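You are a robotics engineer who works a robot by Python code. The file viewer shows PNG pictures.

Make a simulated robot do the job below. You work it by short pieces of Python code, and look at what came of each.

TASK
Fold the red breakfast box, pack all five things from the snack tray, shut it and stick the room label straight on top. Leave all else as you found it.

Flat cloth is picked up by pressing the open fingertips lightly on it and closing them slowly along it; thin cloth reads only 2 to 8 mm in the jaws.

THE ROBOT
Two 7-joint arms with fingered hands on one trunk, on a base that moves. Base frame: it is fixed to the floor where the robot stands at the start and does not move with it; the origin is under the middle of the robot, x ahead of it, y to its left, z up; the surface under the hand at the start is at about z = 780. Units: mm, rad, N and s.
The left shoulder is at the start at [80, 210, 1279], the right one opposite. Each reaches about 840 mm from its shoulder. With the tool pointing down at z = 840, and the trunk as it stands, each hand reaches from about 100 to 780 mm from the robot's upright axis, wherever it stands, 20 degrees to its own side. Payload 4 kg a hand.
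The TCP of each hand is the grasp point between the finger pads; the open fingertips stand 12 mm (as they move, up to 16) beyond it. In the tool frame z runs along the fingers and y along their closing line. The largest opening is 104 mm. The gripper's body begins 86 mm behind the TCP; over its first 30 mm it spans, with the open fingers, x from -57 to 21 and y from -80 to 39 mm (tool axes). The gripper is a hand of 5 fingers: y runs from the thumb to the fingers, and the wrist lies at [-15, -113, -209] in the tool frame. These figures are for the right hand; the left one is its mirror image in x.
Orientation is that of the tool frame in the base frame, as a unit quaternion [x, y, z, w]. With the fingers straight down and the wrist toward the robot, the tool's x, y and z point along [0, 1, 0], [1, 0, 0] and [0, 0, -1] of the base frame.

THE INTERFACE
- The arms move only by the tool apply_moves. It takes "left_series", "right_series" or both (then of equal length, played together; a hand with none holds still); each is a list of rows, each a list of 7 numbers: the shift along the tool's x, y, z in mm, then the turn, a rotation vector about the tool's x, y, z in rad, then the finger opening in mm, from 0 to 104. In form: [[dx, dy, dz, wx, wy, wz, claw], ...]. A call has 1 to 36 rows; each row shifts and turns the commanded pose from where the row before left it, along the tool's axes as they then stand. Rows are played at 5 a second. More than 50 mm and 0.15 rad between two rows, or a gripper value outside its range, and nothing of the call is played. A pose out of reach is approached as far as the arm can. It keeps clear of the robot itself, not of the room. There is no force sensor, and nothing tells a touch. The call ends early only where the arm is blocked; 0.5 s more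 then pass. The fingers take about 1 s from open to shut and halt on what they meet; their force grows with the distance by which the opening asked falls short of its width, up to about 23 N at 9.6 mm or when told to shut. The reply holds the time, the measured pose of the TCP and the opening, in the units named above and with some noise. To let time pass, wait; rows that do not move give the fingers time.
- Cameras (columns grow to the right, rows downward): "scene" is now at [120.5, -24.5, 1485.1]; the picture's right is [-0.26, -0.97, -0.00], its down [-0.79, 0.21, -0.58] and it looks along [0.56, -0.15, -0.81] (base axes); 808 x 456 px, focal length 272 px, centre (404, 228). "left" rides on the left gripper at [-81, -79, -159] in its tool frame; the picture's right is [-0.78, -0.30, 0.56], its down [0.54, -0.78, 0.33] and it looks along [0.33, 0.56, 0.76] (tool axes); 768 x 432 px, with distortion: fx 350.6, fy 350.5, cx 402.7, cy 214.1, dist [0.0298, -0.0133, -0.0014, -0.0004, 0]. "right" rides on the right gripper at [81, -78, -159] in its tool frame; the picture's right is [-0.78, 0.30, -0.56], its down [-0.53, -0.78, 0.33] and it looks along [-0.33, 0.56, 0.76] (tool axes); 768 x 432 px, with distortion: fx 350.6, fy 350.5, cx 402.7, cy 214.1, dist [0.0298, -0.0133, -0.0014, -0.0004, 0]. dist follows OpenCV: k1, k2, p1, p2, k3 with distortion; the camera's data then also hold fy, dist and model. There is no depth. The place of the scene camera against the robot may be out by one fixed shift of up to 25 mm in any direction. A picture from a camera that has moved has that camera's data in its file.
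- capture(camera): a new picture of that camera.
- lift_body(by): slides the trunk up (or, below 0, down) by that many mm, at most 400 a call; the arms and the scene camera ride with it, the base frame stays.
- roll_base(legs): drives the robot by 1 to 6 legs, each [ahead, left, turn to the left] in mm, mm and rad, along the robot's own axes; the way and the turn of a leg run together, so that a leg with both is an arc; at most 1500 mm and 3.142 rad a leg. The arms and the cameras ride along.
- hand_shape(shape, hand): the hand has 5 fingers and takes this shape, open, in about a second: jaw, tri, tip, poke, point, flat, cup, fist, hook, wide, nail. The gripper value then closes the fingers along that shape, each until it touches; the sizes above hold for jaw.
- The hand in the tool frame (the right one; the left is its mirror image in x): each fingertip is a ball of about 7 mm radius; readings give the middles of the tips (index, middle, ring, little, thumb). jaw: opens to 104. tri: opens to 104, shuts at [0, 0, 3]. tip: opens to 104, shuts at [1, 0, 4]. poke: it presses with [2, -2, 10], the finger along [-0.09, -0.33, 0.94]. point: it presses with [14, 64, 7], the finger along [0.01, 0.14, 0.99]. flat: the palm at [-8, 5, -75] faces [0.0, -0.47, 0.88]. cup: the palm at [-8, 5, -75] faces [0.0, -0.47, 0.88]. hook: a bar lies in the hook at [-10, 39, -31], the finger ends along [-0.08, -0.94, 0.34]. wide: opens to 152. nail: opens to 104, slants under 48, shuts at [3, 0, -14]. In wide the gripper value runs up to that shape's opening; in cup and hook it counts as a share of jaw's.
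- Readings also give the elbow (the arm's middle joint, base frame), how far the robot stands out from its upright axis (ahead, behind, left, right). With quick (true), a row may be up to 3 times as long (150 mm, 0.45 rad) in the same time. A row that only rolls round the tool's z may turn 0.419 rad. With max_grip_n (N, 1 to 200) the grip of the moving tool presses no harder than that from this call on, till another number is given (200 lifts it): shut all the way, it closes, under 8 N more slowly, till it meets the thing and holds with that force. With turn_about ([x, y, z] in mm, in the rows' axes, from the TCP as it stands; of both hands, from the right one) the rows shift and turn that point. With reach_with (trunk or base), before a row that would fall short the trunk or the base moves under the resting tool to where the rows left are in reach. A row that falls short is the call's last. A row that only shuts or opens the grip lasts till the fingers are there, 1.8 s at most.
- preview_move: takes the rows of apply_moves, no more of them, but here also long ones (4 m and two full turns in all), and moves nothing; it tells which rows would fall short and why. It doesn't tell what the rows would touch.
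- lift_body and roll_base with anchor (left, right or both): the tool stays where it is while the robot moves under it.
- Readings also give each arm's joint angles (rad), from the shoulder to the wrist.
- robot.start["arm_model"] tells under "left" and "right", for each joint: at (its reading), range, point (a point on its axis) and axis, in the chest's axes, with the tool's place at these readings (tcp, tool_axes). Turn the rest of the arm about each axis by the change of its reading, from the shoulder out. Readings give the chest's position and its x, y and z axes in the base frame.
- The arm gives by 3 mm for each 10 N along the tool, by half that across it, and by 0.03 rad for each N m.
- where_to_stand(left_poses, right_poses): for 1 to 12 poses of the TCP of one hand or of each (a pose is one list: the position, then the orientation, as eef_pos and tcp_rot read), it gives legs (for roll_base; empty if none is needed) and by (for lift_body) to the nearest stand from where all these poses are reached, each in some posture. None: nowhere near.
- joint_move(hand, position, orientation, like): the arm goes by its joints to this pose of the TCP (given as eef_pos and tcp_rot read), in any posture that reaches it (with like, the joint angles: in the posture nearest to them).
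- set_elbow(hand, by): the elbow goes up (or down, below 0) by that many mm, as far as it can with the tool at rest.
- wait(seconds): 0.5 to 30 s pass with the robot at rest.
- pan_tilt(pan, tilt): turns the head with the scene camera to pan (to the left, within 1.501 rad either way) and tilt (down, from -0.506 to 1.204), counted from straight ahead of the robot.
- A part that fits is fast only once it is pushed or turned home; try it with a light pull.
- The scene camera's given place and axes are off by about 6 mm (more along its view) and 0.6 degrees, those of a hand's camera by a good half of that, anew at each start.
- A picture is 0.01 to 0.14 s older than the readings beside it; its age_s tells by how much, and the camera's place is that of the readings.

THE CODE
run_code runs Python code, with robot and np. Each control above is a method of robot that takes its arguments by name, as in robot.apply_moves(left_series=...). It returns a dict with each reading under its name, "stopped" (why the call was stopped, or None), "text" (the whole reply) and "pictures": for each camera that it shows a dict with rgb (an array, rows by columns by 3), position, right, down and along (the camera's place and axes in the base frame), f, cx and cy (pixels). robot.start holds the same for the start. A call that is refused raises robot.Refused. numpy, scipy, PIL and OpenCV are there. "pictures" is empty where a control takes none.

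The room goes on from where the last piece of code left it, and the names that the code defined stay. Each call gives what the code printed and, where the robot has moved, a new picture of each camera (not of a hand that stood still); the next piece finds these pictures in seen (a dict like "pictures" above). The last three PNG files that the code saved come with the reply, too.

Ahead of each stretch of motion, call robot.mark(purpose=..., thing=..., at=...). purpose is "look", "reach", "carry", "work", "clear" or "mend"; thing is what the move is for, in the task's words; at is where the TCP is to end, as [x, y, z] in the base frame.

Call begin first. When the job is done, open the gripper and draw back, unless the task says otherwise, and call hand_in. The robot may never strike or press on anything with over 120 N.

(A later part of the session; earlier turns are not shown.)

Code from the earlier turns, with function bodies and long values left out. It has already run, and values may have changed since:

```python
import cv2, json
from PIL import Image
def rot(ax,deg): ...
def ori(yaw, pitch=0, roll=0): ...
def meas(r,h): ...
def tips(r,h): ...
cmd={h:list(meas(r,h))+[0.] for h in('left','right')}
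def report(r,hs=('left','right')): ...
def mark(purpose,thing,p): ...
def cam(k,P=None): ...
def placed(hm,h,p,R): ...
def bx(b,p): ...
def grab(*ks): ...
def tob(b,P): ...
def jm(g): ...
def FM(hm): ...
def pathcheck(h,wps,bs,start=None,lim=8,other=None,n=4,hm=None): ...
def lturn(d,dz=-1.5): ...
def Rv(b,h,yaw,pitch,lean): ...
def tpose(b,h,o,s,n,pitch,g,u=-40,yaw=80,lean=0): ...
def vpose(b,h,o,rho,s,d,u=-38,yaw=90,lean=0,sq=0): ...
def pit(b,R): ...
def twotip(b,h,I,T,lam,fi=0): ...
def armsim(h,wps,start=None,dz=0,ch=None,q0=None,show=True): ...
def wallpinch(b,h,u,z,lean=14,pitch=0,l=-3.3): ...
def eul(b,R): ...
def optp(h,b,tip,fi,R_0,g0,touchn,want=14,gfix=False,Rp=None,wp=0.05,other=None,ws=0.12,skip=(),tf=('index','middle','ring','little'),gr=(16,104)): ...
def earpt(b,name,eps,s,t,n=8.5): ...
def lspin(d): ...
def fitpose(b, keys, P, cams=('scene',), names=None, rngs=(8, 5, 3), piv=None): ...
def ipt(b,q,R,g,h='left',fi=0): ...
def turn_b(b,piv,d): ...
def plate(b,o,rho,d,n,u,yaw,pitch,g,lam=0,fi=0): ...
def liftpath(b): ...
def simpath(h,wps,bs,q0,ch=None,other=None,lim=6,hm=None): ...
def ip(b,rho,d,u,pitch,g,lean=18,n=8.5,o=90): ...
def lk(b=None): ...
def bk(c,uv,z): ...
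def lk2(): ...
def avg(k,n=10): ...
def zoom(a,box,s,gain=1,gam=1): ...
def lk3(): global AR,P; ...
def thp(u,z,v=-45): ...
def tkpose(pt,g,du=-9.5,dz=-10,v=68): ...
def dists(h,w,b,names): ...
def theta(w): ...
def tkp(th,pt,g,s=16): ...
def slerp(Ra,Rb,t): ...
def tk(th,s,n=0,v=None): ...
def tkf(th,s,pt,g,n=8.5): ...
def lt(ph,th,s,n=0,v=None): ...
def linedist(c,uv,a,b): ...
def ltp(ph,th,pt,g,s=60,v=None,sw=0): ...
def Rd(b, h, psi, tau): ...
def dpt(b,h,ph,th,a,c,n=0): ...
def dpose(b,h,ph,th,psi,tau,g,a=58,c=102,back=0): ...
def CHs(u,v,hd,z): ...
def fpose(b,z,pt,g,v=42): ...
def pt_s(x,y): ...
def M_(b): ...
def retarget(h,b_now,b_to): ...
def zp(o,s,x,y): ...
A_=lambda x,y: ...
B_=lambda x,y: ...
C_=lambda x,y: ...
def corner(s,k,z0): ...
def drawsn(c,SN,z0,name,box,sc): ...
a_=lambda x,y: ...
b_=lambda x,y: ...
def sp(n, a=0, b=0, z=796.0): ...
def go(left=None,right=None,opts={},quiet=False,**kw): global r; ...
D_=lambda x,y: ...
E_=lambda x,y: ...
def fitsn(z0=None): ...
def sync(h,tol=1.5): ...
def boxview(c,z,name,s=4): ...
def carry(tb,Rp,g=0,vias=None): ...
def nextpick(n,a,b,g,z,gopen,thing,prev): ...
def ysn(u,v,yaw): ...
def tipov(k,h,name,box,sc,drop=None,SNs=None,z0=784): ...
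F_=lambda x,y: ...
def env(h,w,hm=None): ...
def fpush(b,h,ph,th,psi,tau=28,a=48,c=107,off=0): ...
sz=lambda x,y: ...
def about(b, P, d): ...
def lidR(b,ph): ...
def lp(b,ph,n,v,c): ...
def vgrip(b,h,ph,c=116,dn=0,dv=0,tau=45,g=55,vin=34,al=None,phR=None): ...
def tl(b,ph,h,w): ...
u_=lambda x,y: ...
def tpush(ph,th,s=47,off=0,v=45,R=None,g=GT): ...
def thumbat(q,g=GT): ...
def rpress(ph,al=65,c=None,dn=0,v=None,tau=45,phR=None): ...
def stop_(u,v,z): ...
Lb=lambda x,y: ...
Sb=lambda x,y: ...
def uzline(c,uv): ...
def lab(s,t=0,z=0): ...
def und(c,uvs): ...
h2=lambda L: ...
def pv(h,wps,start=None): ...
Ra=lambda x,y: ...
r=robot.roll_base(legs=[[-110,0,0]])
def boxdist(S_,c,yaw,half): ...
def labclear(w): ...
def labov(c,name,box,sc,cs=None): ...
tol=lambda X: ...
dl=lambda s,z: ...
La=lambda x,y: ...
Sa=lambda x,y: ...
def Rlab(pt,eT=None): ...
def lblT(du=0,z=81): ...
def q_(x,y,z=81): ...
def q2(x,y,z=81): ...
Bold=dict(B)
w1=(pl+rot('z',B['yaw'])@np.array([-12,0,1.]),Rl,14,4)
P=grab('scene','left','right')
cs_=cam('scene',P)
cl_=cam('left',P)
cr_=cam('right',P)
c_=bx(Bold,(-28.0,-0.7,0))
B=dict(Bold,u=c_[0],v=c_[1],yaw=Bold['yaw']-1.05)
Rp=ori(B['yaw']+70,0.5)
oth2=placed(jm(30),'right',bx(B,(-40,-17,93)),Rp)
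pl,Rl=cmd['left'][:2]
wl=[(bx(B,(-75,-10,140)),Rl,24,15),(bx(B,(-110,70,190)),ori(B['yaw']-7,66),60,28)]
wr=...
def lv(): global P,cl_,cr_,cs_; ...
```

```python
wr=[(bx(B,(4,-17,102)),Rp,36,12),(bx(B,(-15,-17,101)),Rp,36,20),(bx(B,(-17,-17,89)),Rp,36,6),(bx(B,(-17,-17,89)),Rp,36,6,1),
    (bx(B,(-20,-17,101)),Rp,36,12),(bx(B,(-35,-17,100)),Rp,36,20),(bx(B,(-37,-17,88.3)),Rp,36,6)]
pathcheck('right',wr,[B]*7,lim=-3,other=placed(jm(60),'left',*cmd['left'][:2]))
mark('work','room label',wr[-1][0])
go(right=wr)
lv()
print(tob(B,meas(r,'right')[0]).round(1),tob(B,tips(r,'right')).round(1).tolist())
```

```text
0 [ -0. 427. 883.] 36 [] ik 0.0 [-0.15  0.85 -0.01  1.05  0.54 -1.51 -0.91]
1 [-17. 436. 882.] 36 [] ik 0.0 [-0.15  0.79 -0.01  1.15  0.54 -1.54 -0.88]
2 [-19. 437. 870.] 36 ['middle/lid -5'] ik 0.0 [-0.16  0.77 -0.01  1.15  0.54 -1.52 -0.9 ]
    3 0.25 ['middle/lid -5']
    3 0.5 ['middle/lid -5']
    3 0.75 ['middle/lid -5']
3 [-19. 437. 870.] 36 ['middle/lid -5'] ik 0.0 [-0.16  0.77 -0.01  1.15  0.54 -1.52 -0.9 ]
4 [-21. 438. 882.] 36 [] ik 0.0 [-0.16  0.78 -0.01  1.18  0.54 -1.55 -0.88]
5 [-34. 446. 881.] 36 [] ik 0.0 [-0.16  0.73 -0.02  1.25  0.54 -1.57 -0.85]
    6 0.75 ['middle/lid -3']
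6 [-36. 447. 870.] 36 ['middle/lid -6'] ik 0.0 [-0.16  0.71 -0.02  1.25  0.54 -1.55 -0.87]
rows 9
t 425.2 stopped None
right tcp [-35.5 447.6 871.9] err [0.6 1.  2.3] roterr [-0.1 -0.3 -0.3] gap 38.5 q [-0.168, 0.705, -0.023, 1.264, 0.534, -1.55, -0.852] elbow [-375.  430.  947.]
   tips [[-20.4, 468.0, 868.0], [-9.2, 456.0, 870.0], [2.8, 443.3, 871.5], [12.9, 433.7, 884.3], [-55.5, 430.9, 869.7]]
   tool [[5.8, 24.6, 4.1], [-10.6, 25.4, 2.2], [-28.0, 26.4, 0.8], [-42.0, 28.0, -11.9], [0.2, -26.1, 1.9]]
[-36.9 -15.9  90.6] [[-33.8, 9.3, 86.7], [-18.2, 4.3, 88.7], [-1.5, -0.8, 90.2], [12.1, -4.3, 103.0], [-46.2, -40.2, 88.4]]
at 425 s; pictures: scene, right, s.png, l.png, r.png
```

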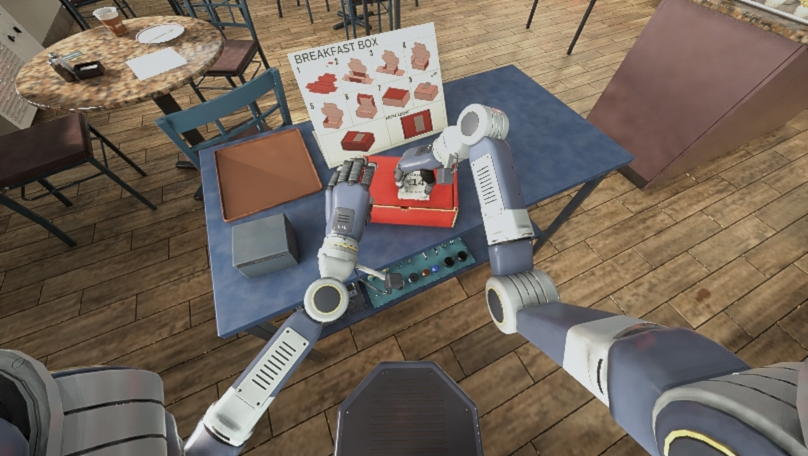

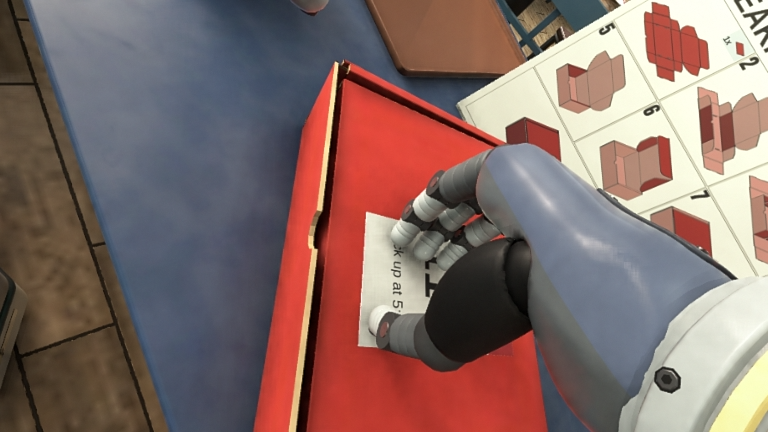

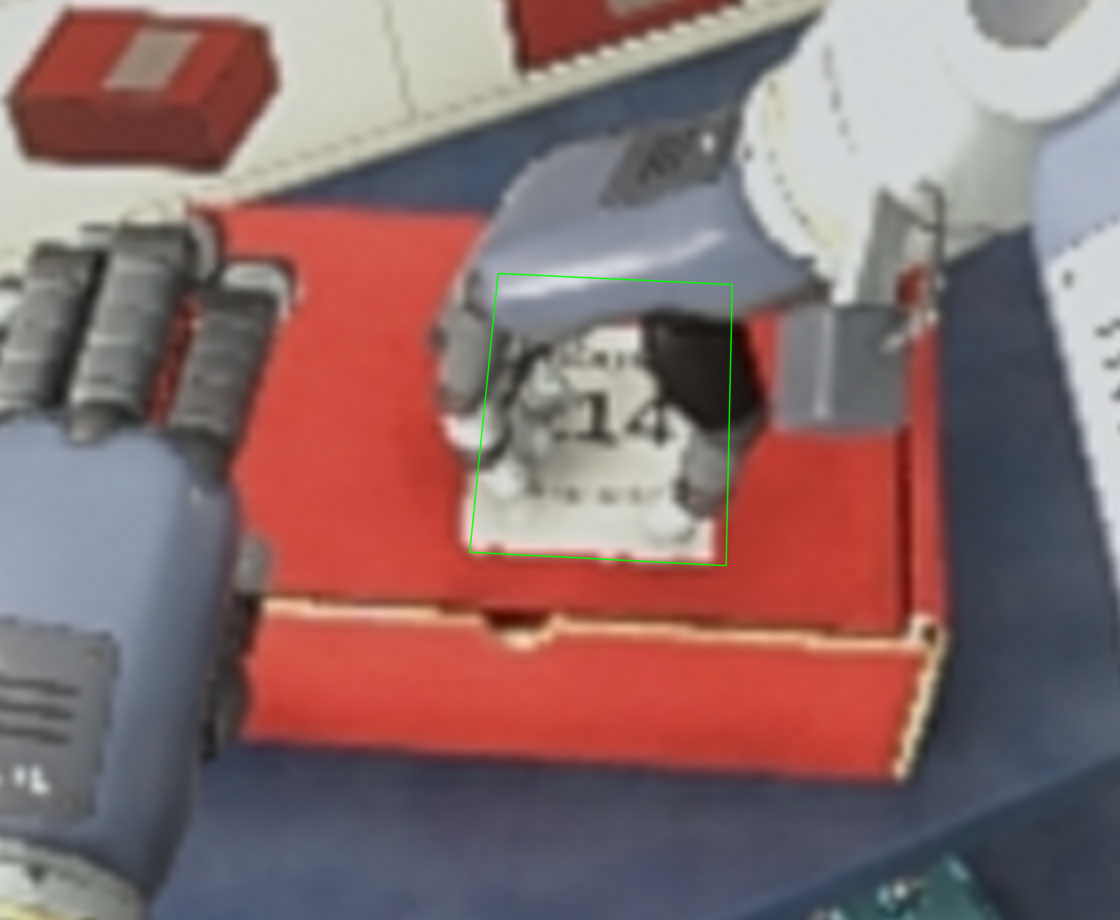

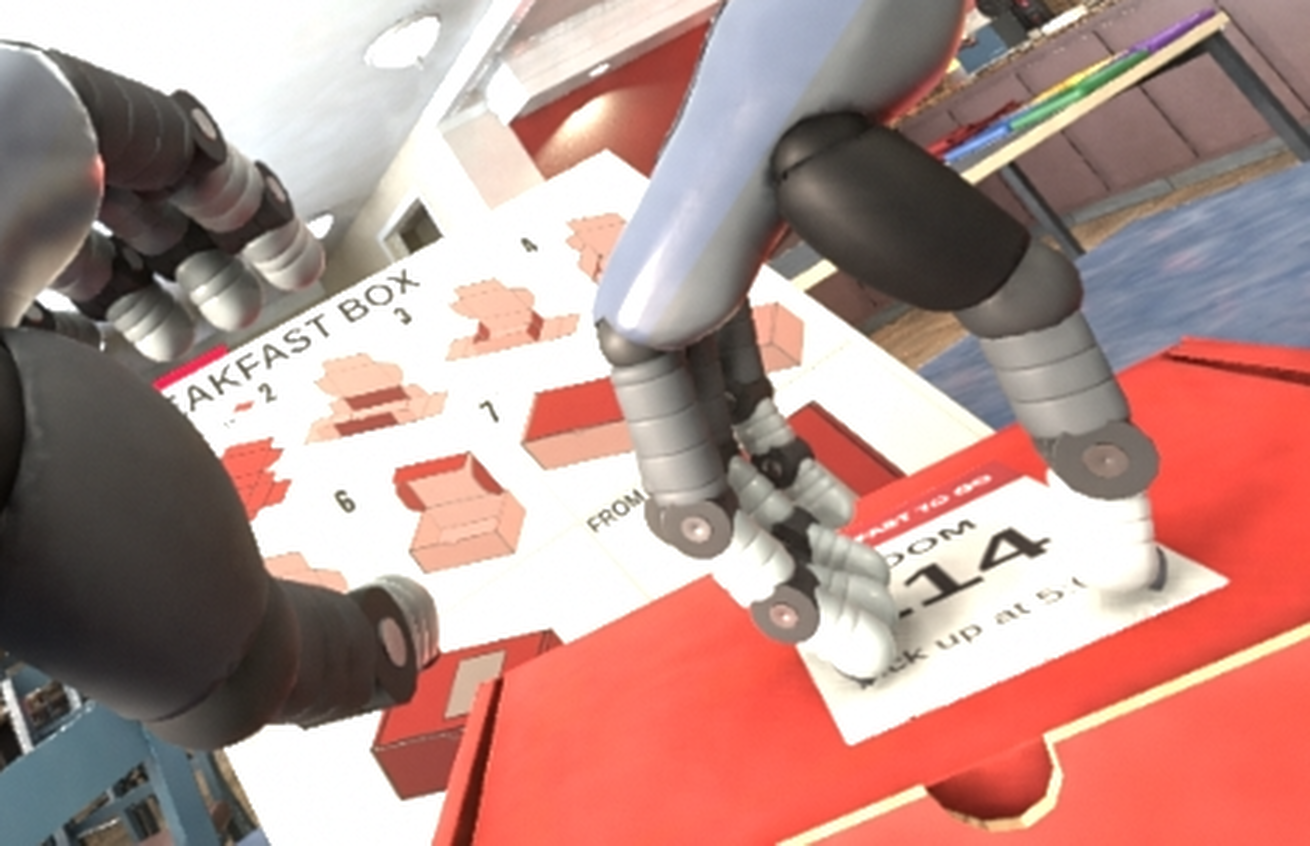

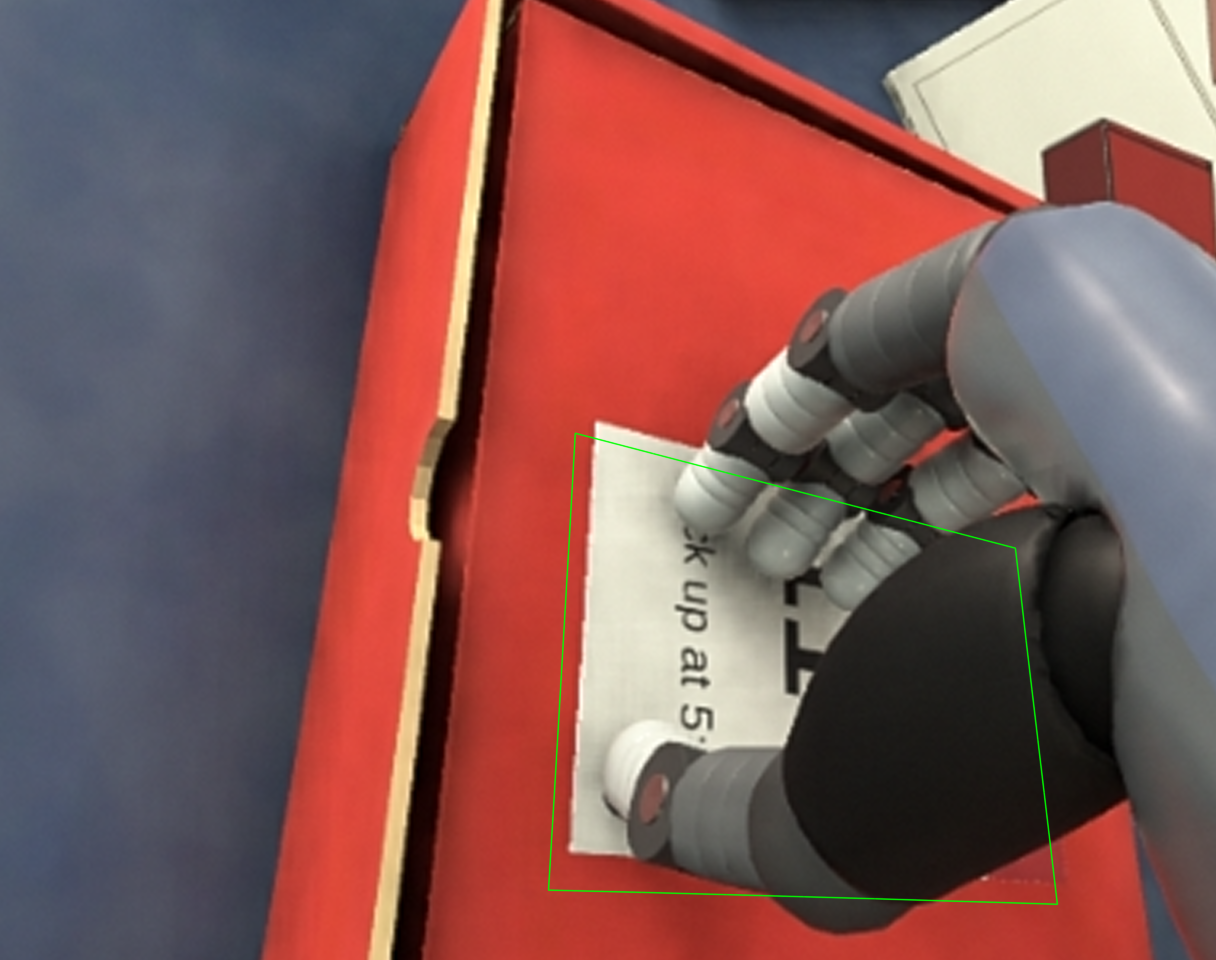

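```python
wr=[(bx(B,(-37,-22,118)),Rp,40,15),(bx(B,(-10,-170,215)),ori(B['yaw']+72,16),80,36)]
pathcheck('right',wr,[B]*2,lim=-3,other=placed(jm(60),'left',*cmd['left'][:2]));print([env('right',w) for w in wr])
mark('clear','room label',wr[-1][0])
go(right=wr)
P=grab('scene','left','right')
cs_=cam('scene',P);cl_=cam('left',P);cr_=cam('right',P)
Image.fromarray(zoom(cs_['rgb'],(340,95,480,245),8)).save('s.png')
Image.fromarray(zoom(cl_['rgb'],(440,230,768,432),4)).save('l.png')
Image.fromarray(zoom(cr_['rgb'],(150,40,500,380),3.5)).save('r.png')
```

```text
0 [-39. 442. 899.] 40 [] ik 0.0 [-0.15  0.75 -0.02  1.29  0.54 -1.62 -0.83]
1 [-88. 300. 996.] 80 [] ik 0.0 [ 0.17  0.9   0.19  1.26  0.83 -1.9  -1.09]
[[228, 276], [305, 443]]
rows 8
t 427.3 stopped None
right tcp [-86.7 301.  998.4] err [1.1 0.8 2.1] roterr [ 0.3 -0.2  0. ] gap 80.2 q [0.168, 0.897, 0.178, 1.276, 0.843, -1.897, -1.073] elbow [-364.  352.  984.]
   tips [[-57.0, 336.6, 1007.8], [-45.7, 324.2, 1008.4], [-34.3, 310.9, 1011.7], [-26.0, 297.7, 1026.2], [-119.2, 269.9, 981.3]]
   tool [[6.2, 46.8, 4.0], [-10.6, 46.9, 3.3], [-28.1, 47.3, 0.0], [-43.4, 48.6, -14.8], [-0.9, -47.9, 3.8]]
at 427 s; pictures: scene, right, s.png, l.png, r.png
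```

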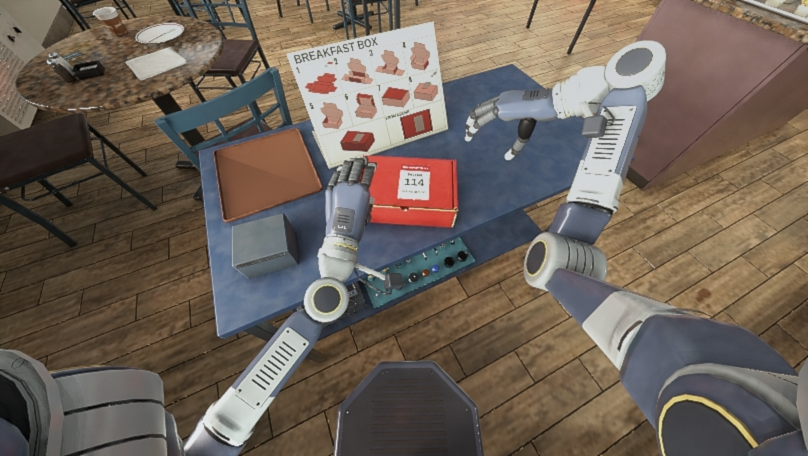

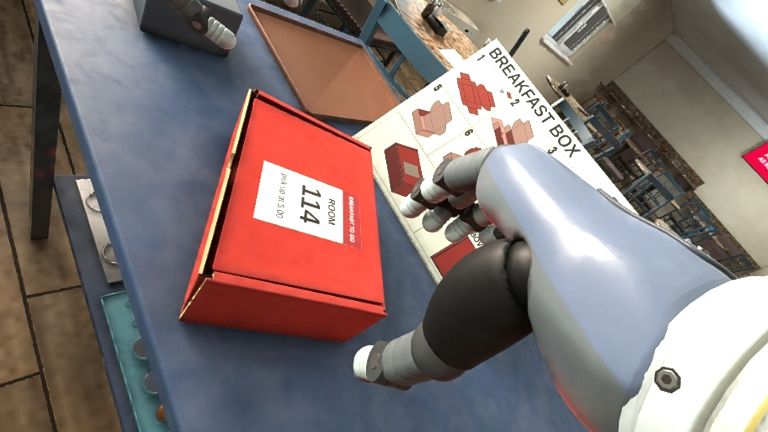

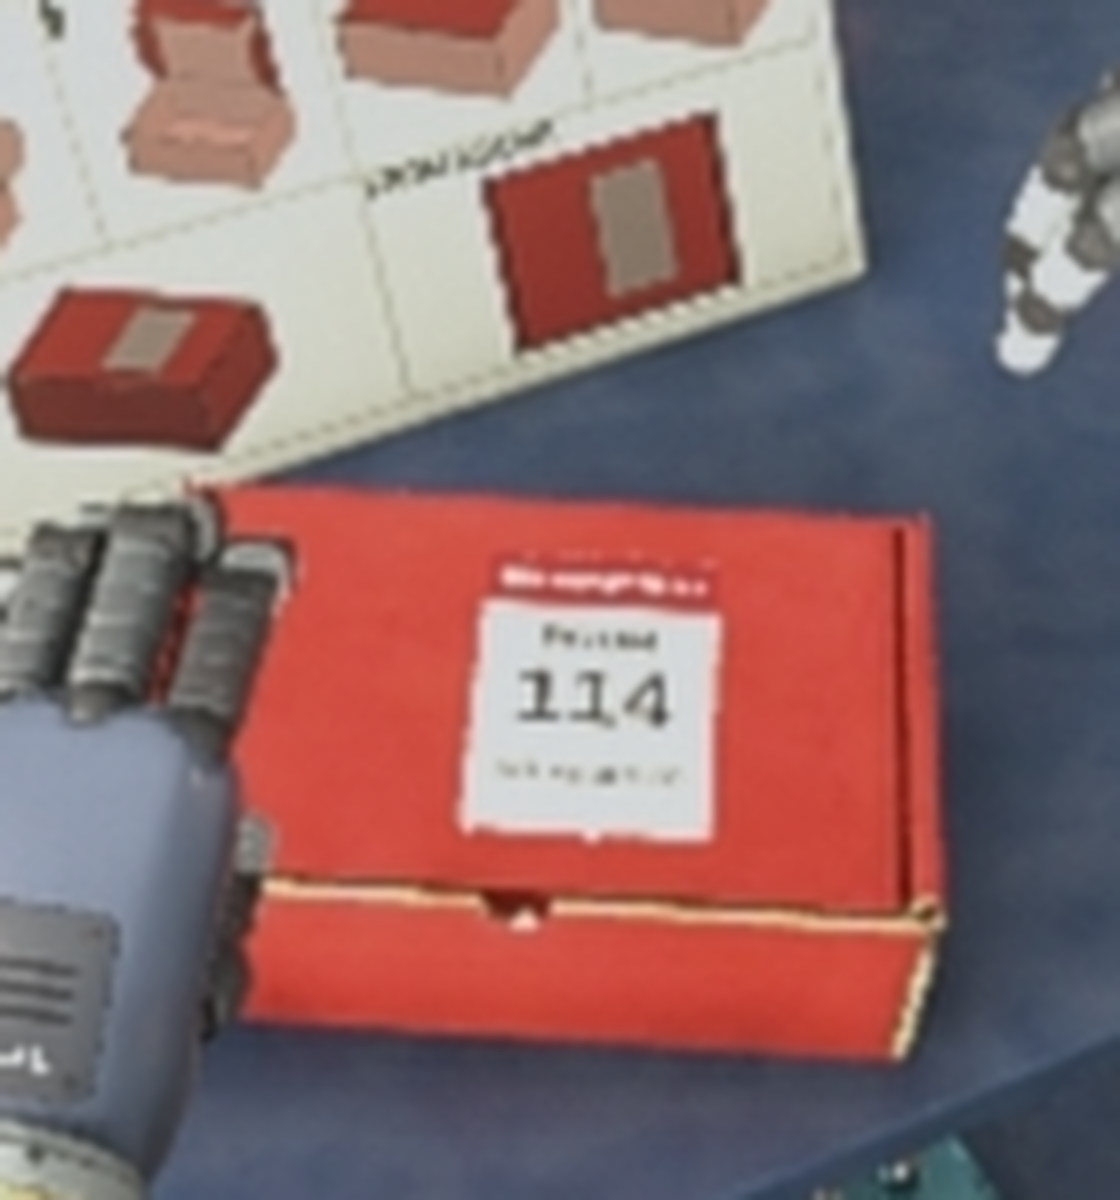

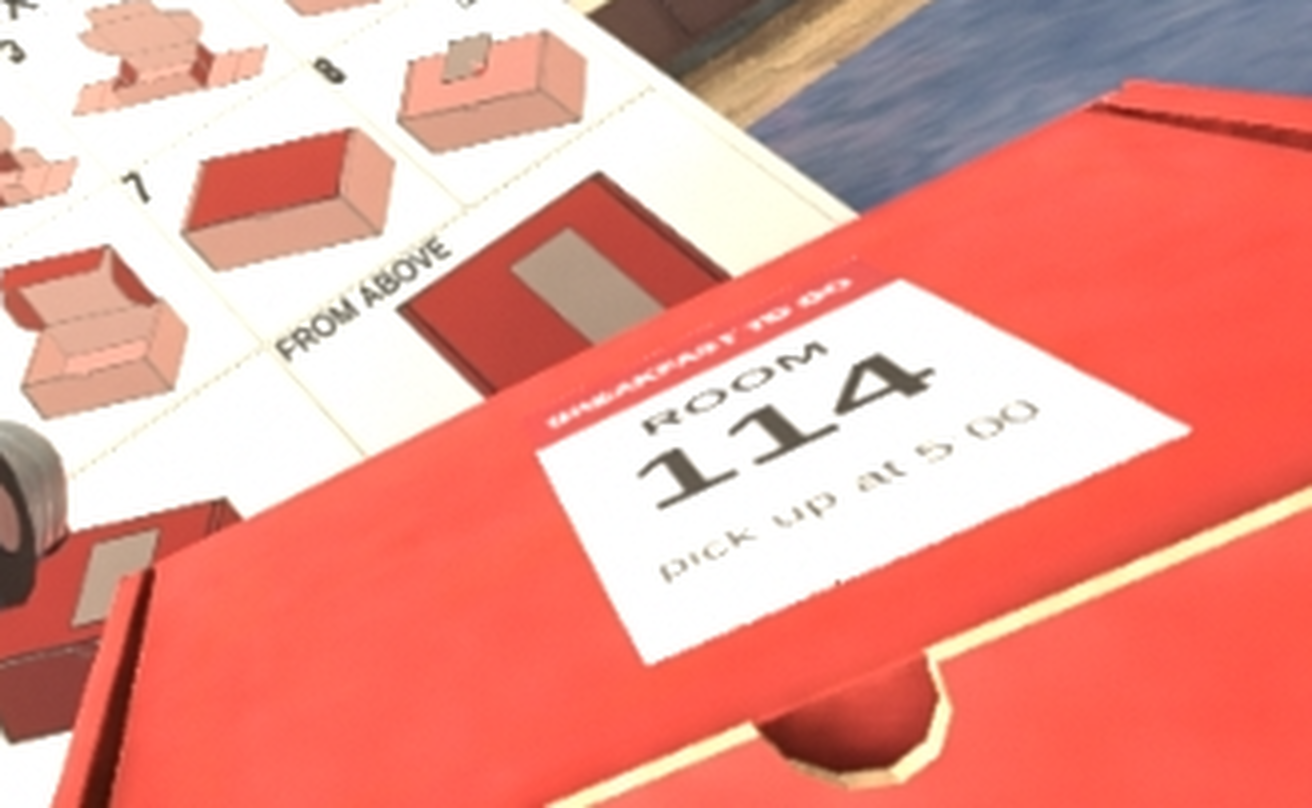

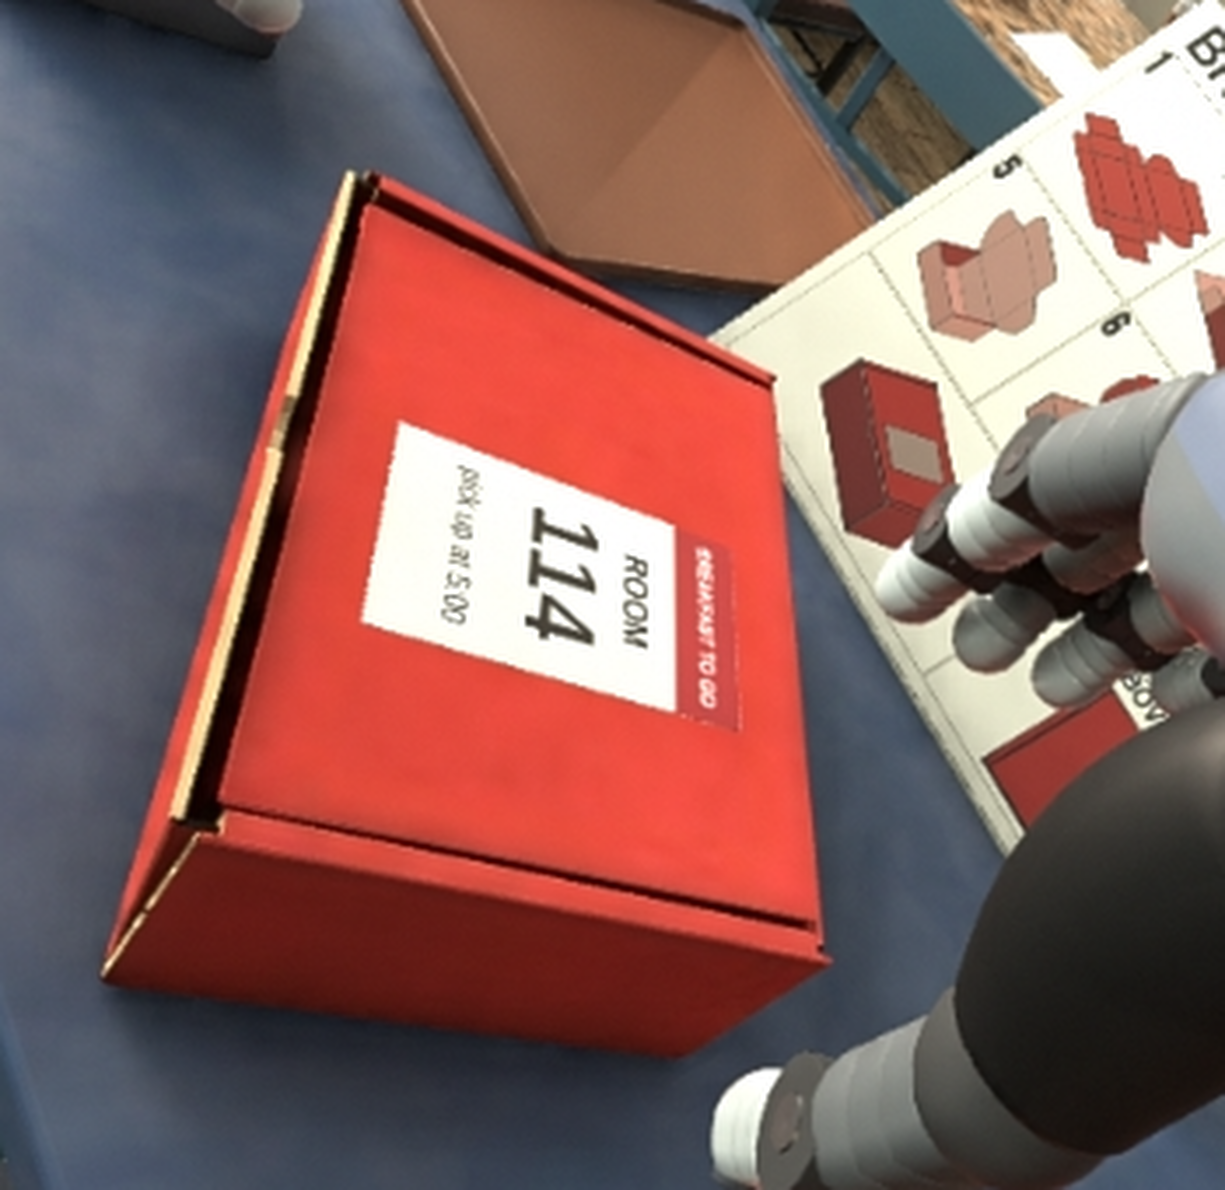

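```python
def q3(x,y,z): return tob(B,bk(cr_,zp((150,40),3.5,x,y),781.3+z))
NL,NRr,HL,HR,FRr=q3(399,422,79.5),q3(361,622,79.5),q3(674,524,80.7),q3(676,712,80.7),q3(741,732,81)
lNR,lNL,lFR=q3(221,801,79),q3(365,206,79),q3(820,928,81)
ang=lambda a,b: np.degrees(np.arctan2((b-a)[1],(b-a)[0]))
print('label',NL.round(1),NRr.round(1),HL.round(1),HR.round(1),FRr.round(1))
print('label sides',ang(NL,HL),ang(NRr,HR),'near edge',ang(NRr,NL)-90)
print('lid side',ang(lNR,lFR),'front',ang(lNR,lNL)-90,lNR.round(1),lNL.round(1),lFR.round(1))
print('box front right foot (table frame)',bk(cr_,zp((150,40),3.5,104,977),780).round(1))
print('left hand clearance',dists('left',cmd['left'],B,['lid','F','L']),'right',dists('right',cmd['right'],B,['lid','R']))
s0=robot.start['pictures']['scene']['rgb']
Image.fromarray(np.vstack([cv2.resize(s0,None,fx=1.6,fy=1.6,interpolation=cv2.INTER_CUBIC),cv2.resize(cs_['rgb'],None,fx=1.6,fy=1.6,interpolation=cv2.INTER_CUBIC)])).save('cmp.png')
```

```text
label [-54.5  19.1  79.5] [-55.2 -55.7  79.5] [37.4 20.6 80.7] [ 36.9 -55.3  80.7] [ 59.7 -55.8  81. ]
label sides 0.9729867868192262 0.198467340705875 near edge -0.5633964558426499
lid side -0.9195370027992439 front -0.24130737359709542 [ -77.  -113.3   79. ] [-76.1 109.4  79. ] [  83.7 -115.8   81. ]
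box front right foot (table frame) [-124.7  375.1  780. ]
left hand clearance {'lid': ('thumb5', np.float64(76.2)), 'F': ('thumb5', np.float64(72.9)), 'L': ('thumb5', np.float64(88.5))} right {'lid': ('middle10', np.float64(134.2)), 'R': ('middle10', np.float64(132.6))}
at 427 s; pictures: cmp.png
```

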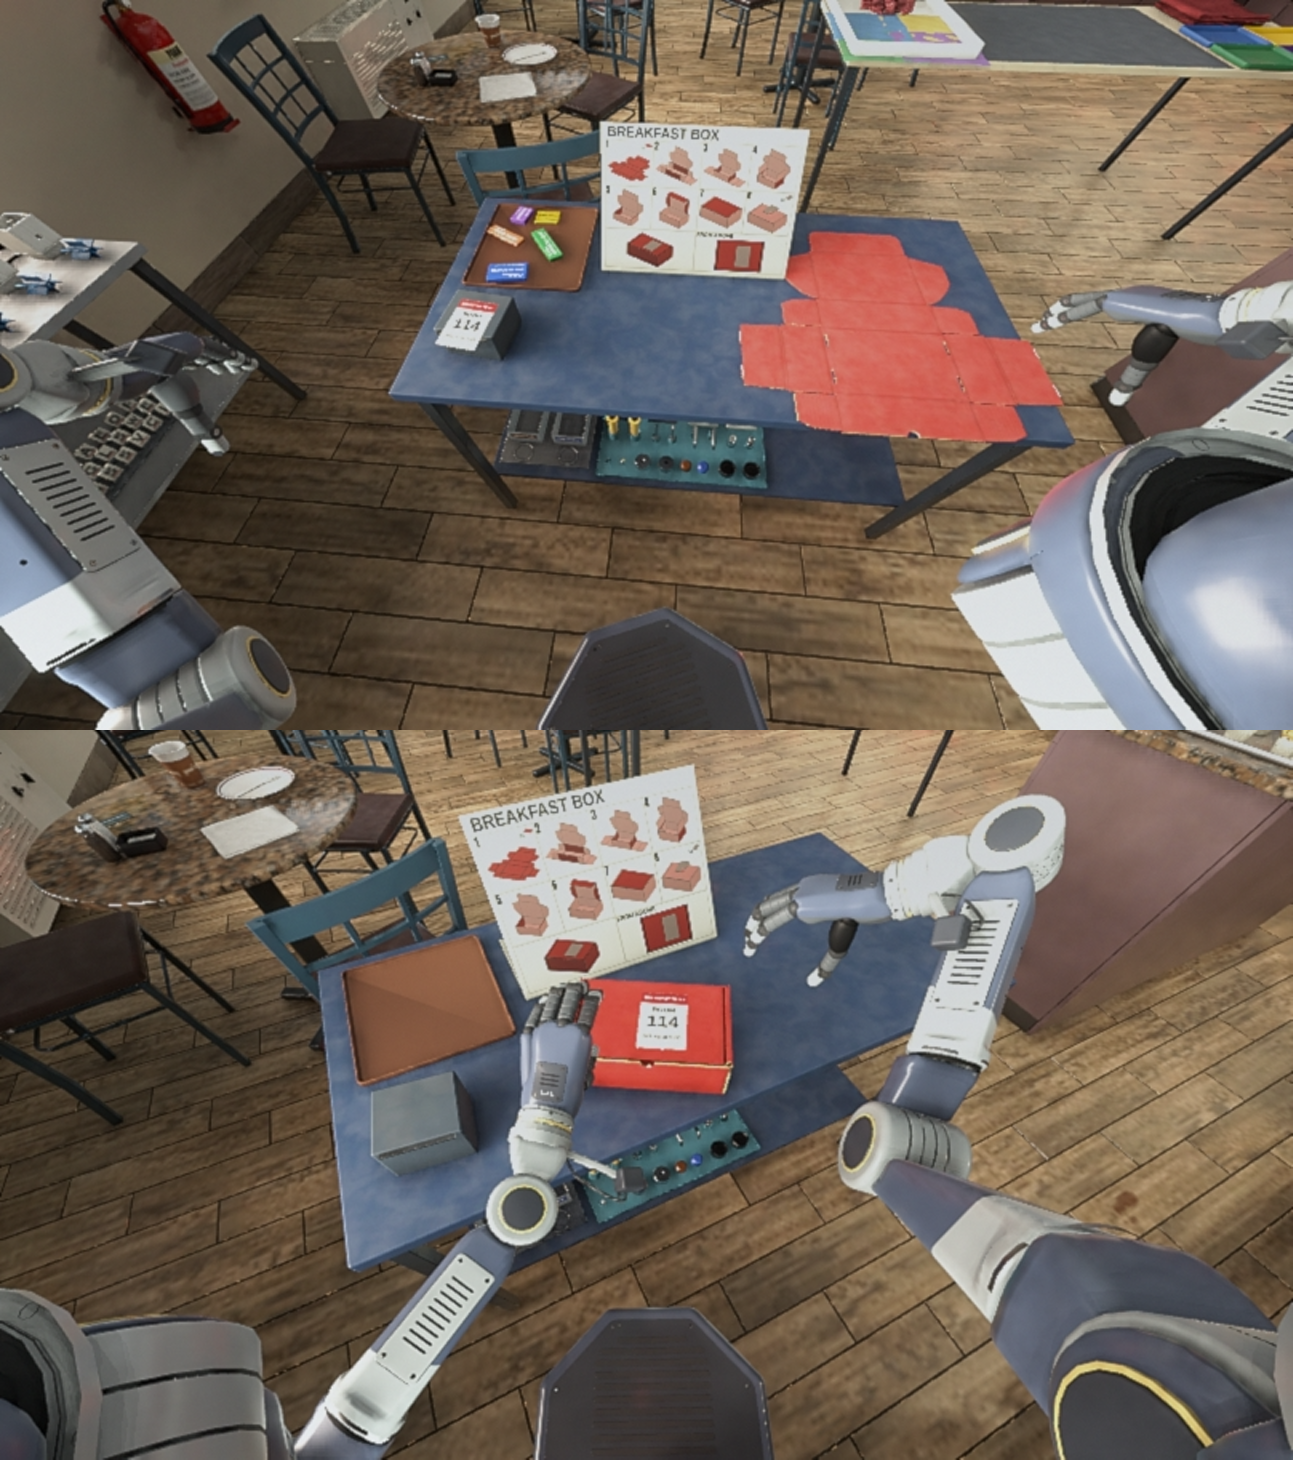

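```python
wl=[(bx(B,(-125,105,262)),ori(B['yaw']-7,66),85,30)]
pathcheck('left',wl,[B],lim=20);print(env('left',wl[0]),dists('left',wl[0],B,['lid','F','L']))
mark('clear','red breakfast box',wl[0][0])
go(left=wl)
P=grab('scene','left','right')
Image.fromarray(zoom(cam('scene',P)['rgb'],(190,20,520,290),4)).save('s.png')
Image.fromarray(zoom(cam('right',P)['rgb'],(150,40,500,380),3)).save('r.png')
```

```text
0 [ -53.  596. 1043.] 85 [] ik 0.0 [-1.28 -0.45  0.78  2.19  1.96  0.43 -1.75]
[317, 165] {'lid': ('thumb5', np.float64(139.0)), 'F': ('thumb5', np.float64(136.5)), 'L': ('thumb5', np.float64(137.0))}
rows 3
t 428.4 stopped None
left tcp [ -52.   598.4 1043. ] err [ 0.8  2.3 -0.3] roterr [0.1 0.2 0.1] gap 84.7 q [-1.051, -0.384, 0.642, 2.203, 2.026, 0.321, -1.874] elbow [-392.  985.  918.]
   tips [[-36.5, 579.6, 1086.0], [-26.1, 593.3, 1087.3], [-19.2, 608.5, 1088.3], [-21.4, 629.2, 1094.6], [-66.0, 609.5, 995.0]]
   tool [[-6.0, 48.9, 4.0], [11.2, 50.2, 3.6], [27.6, 49.7, 0.1], [42.9, 49.7, -15.3], [0.6, -51.1, 3.4]]
at 428 s; pictures: scene, left, s.png, r.png
```

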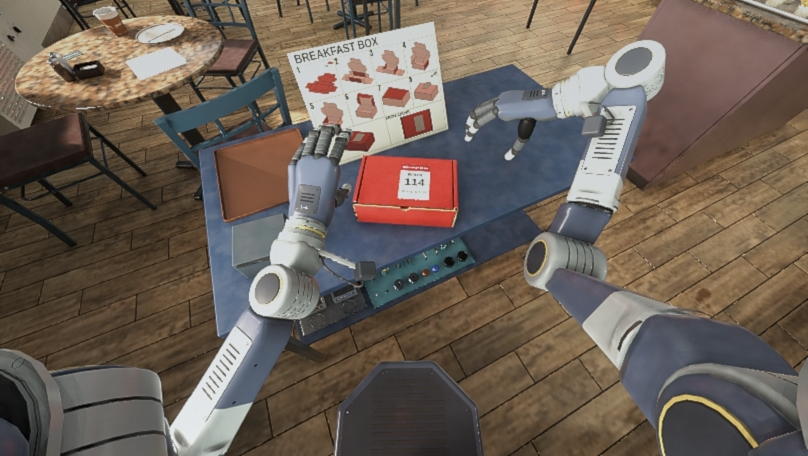

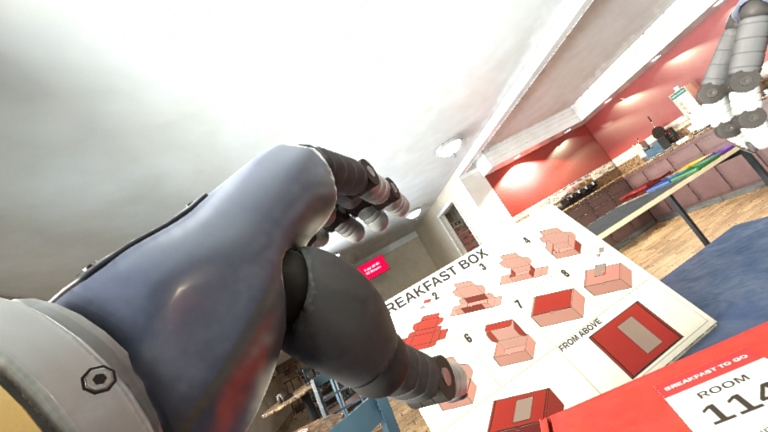

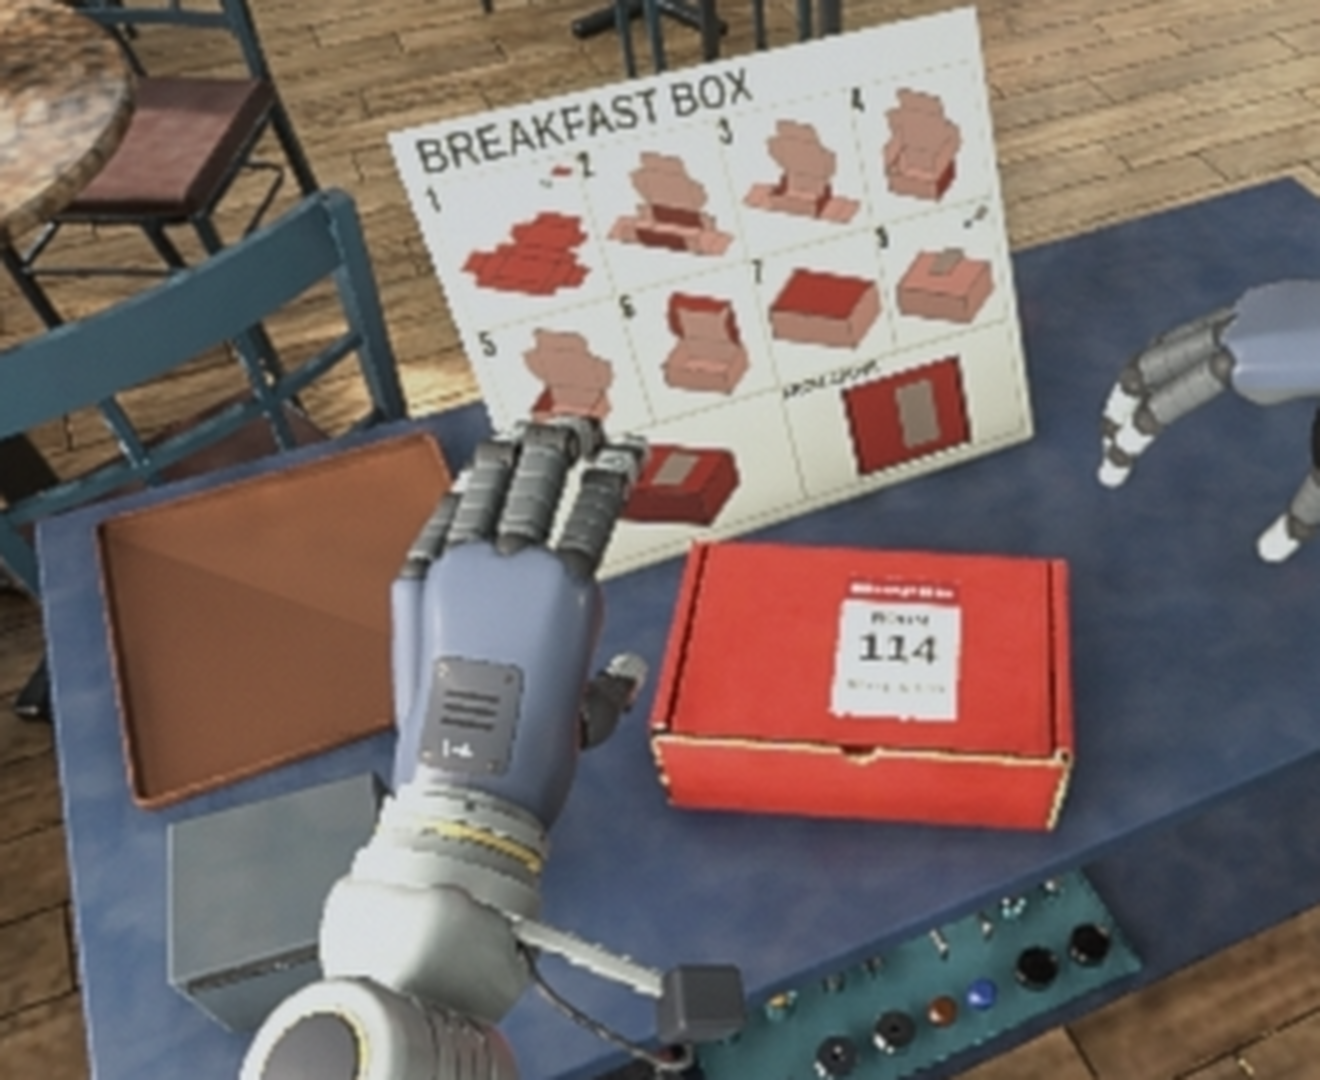

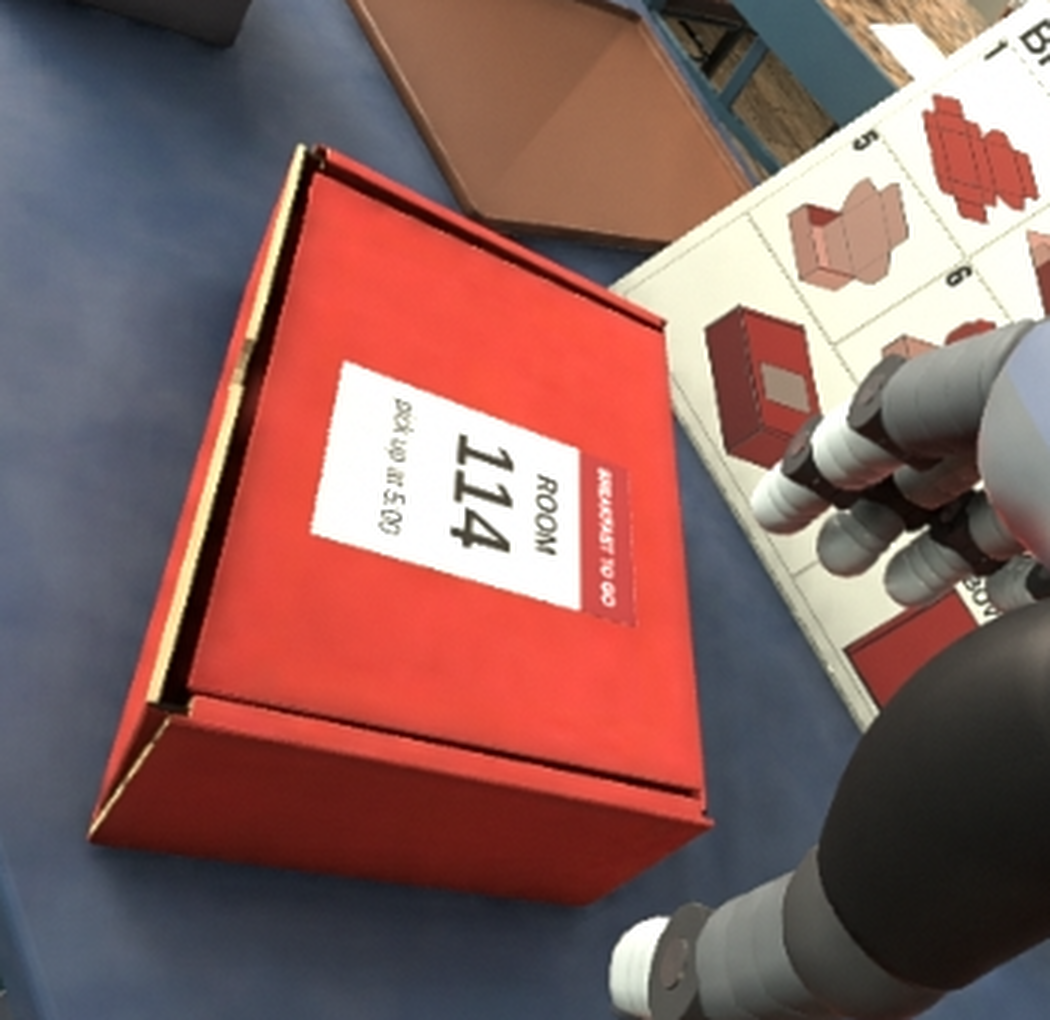

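Request:
hand_in()

```text
Handed in.
```

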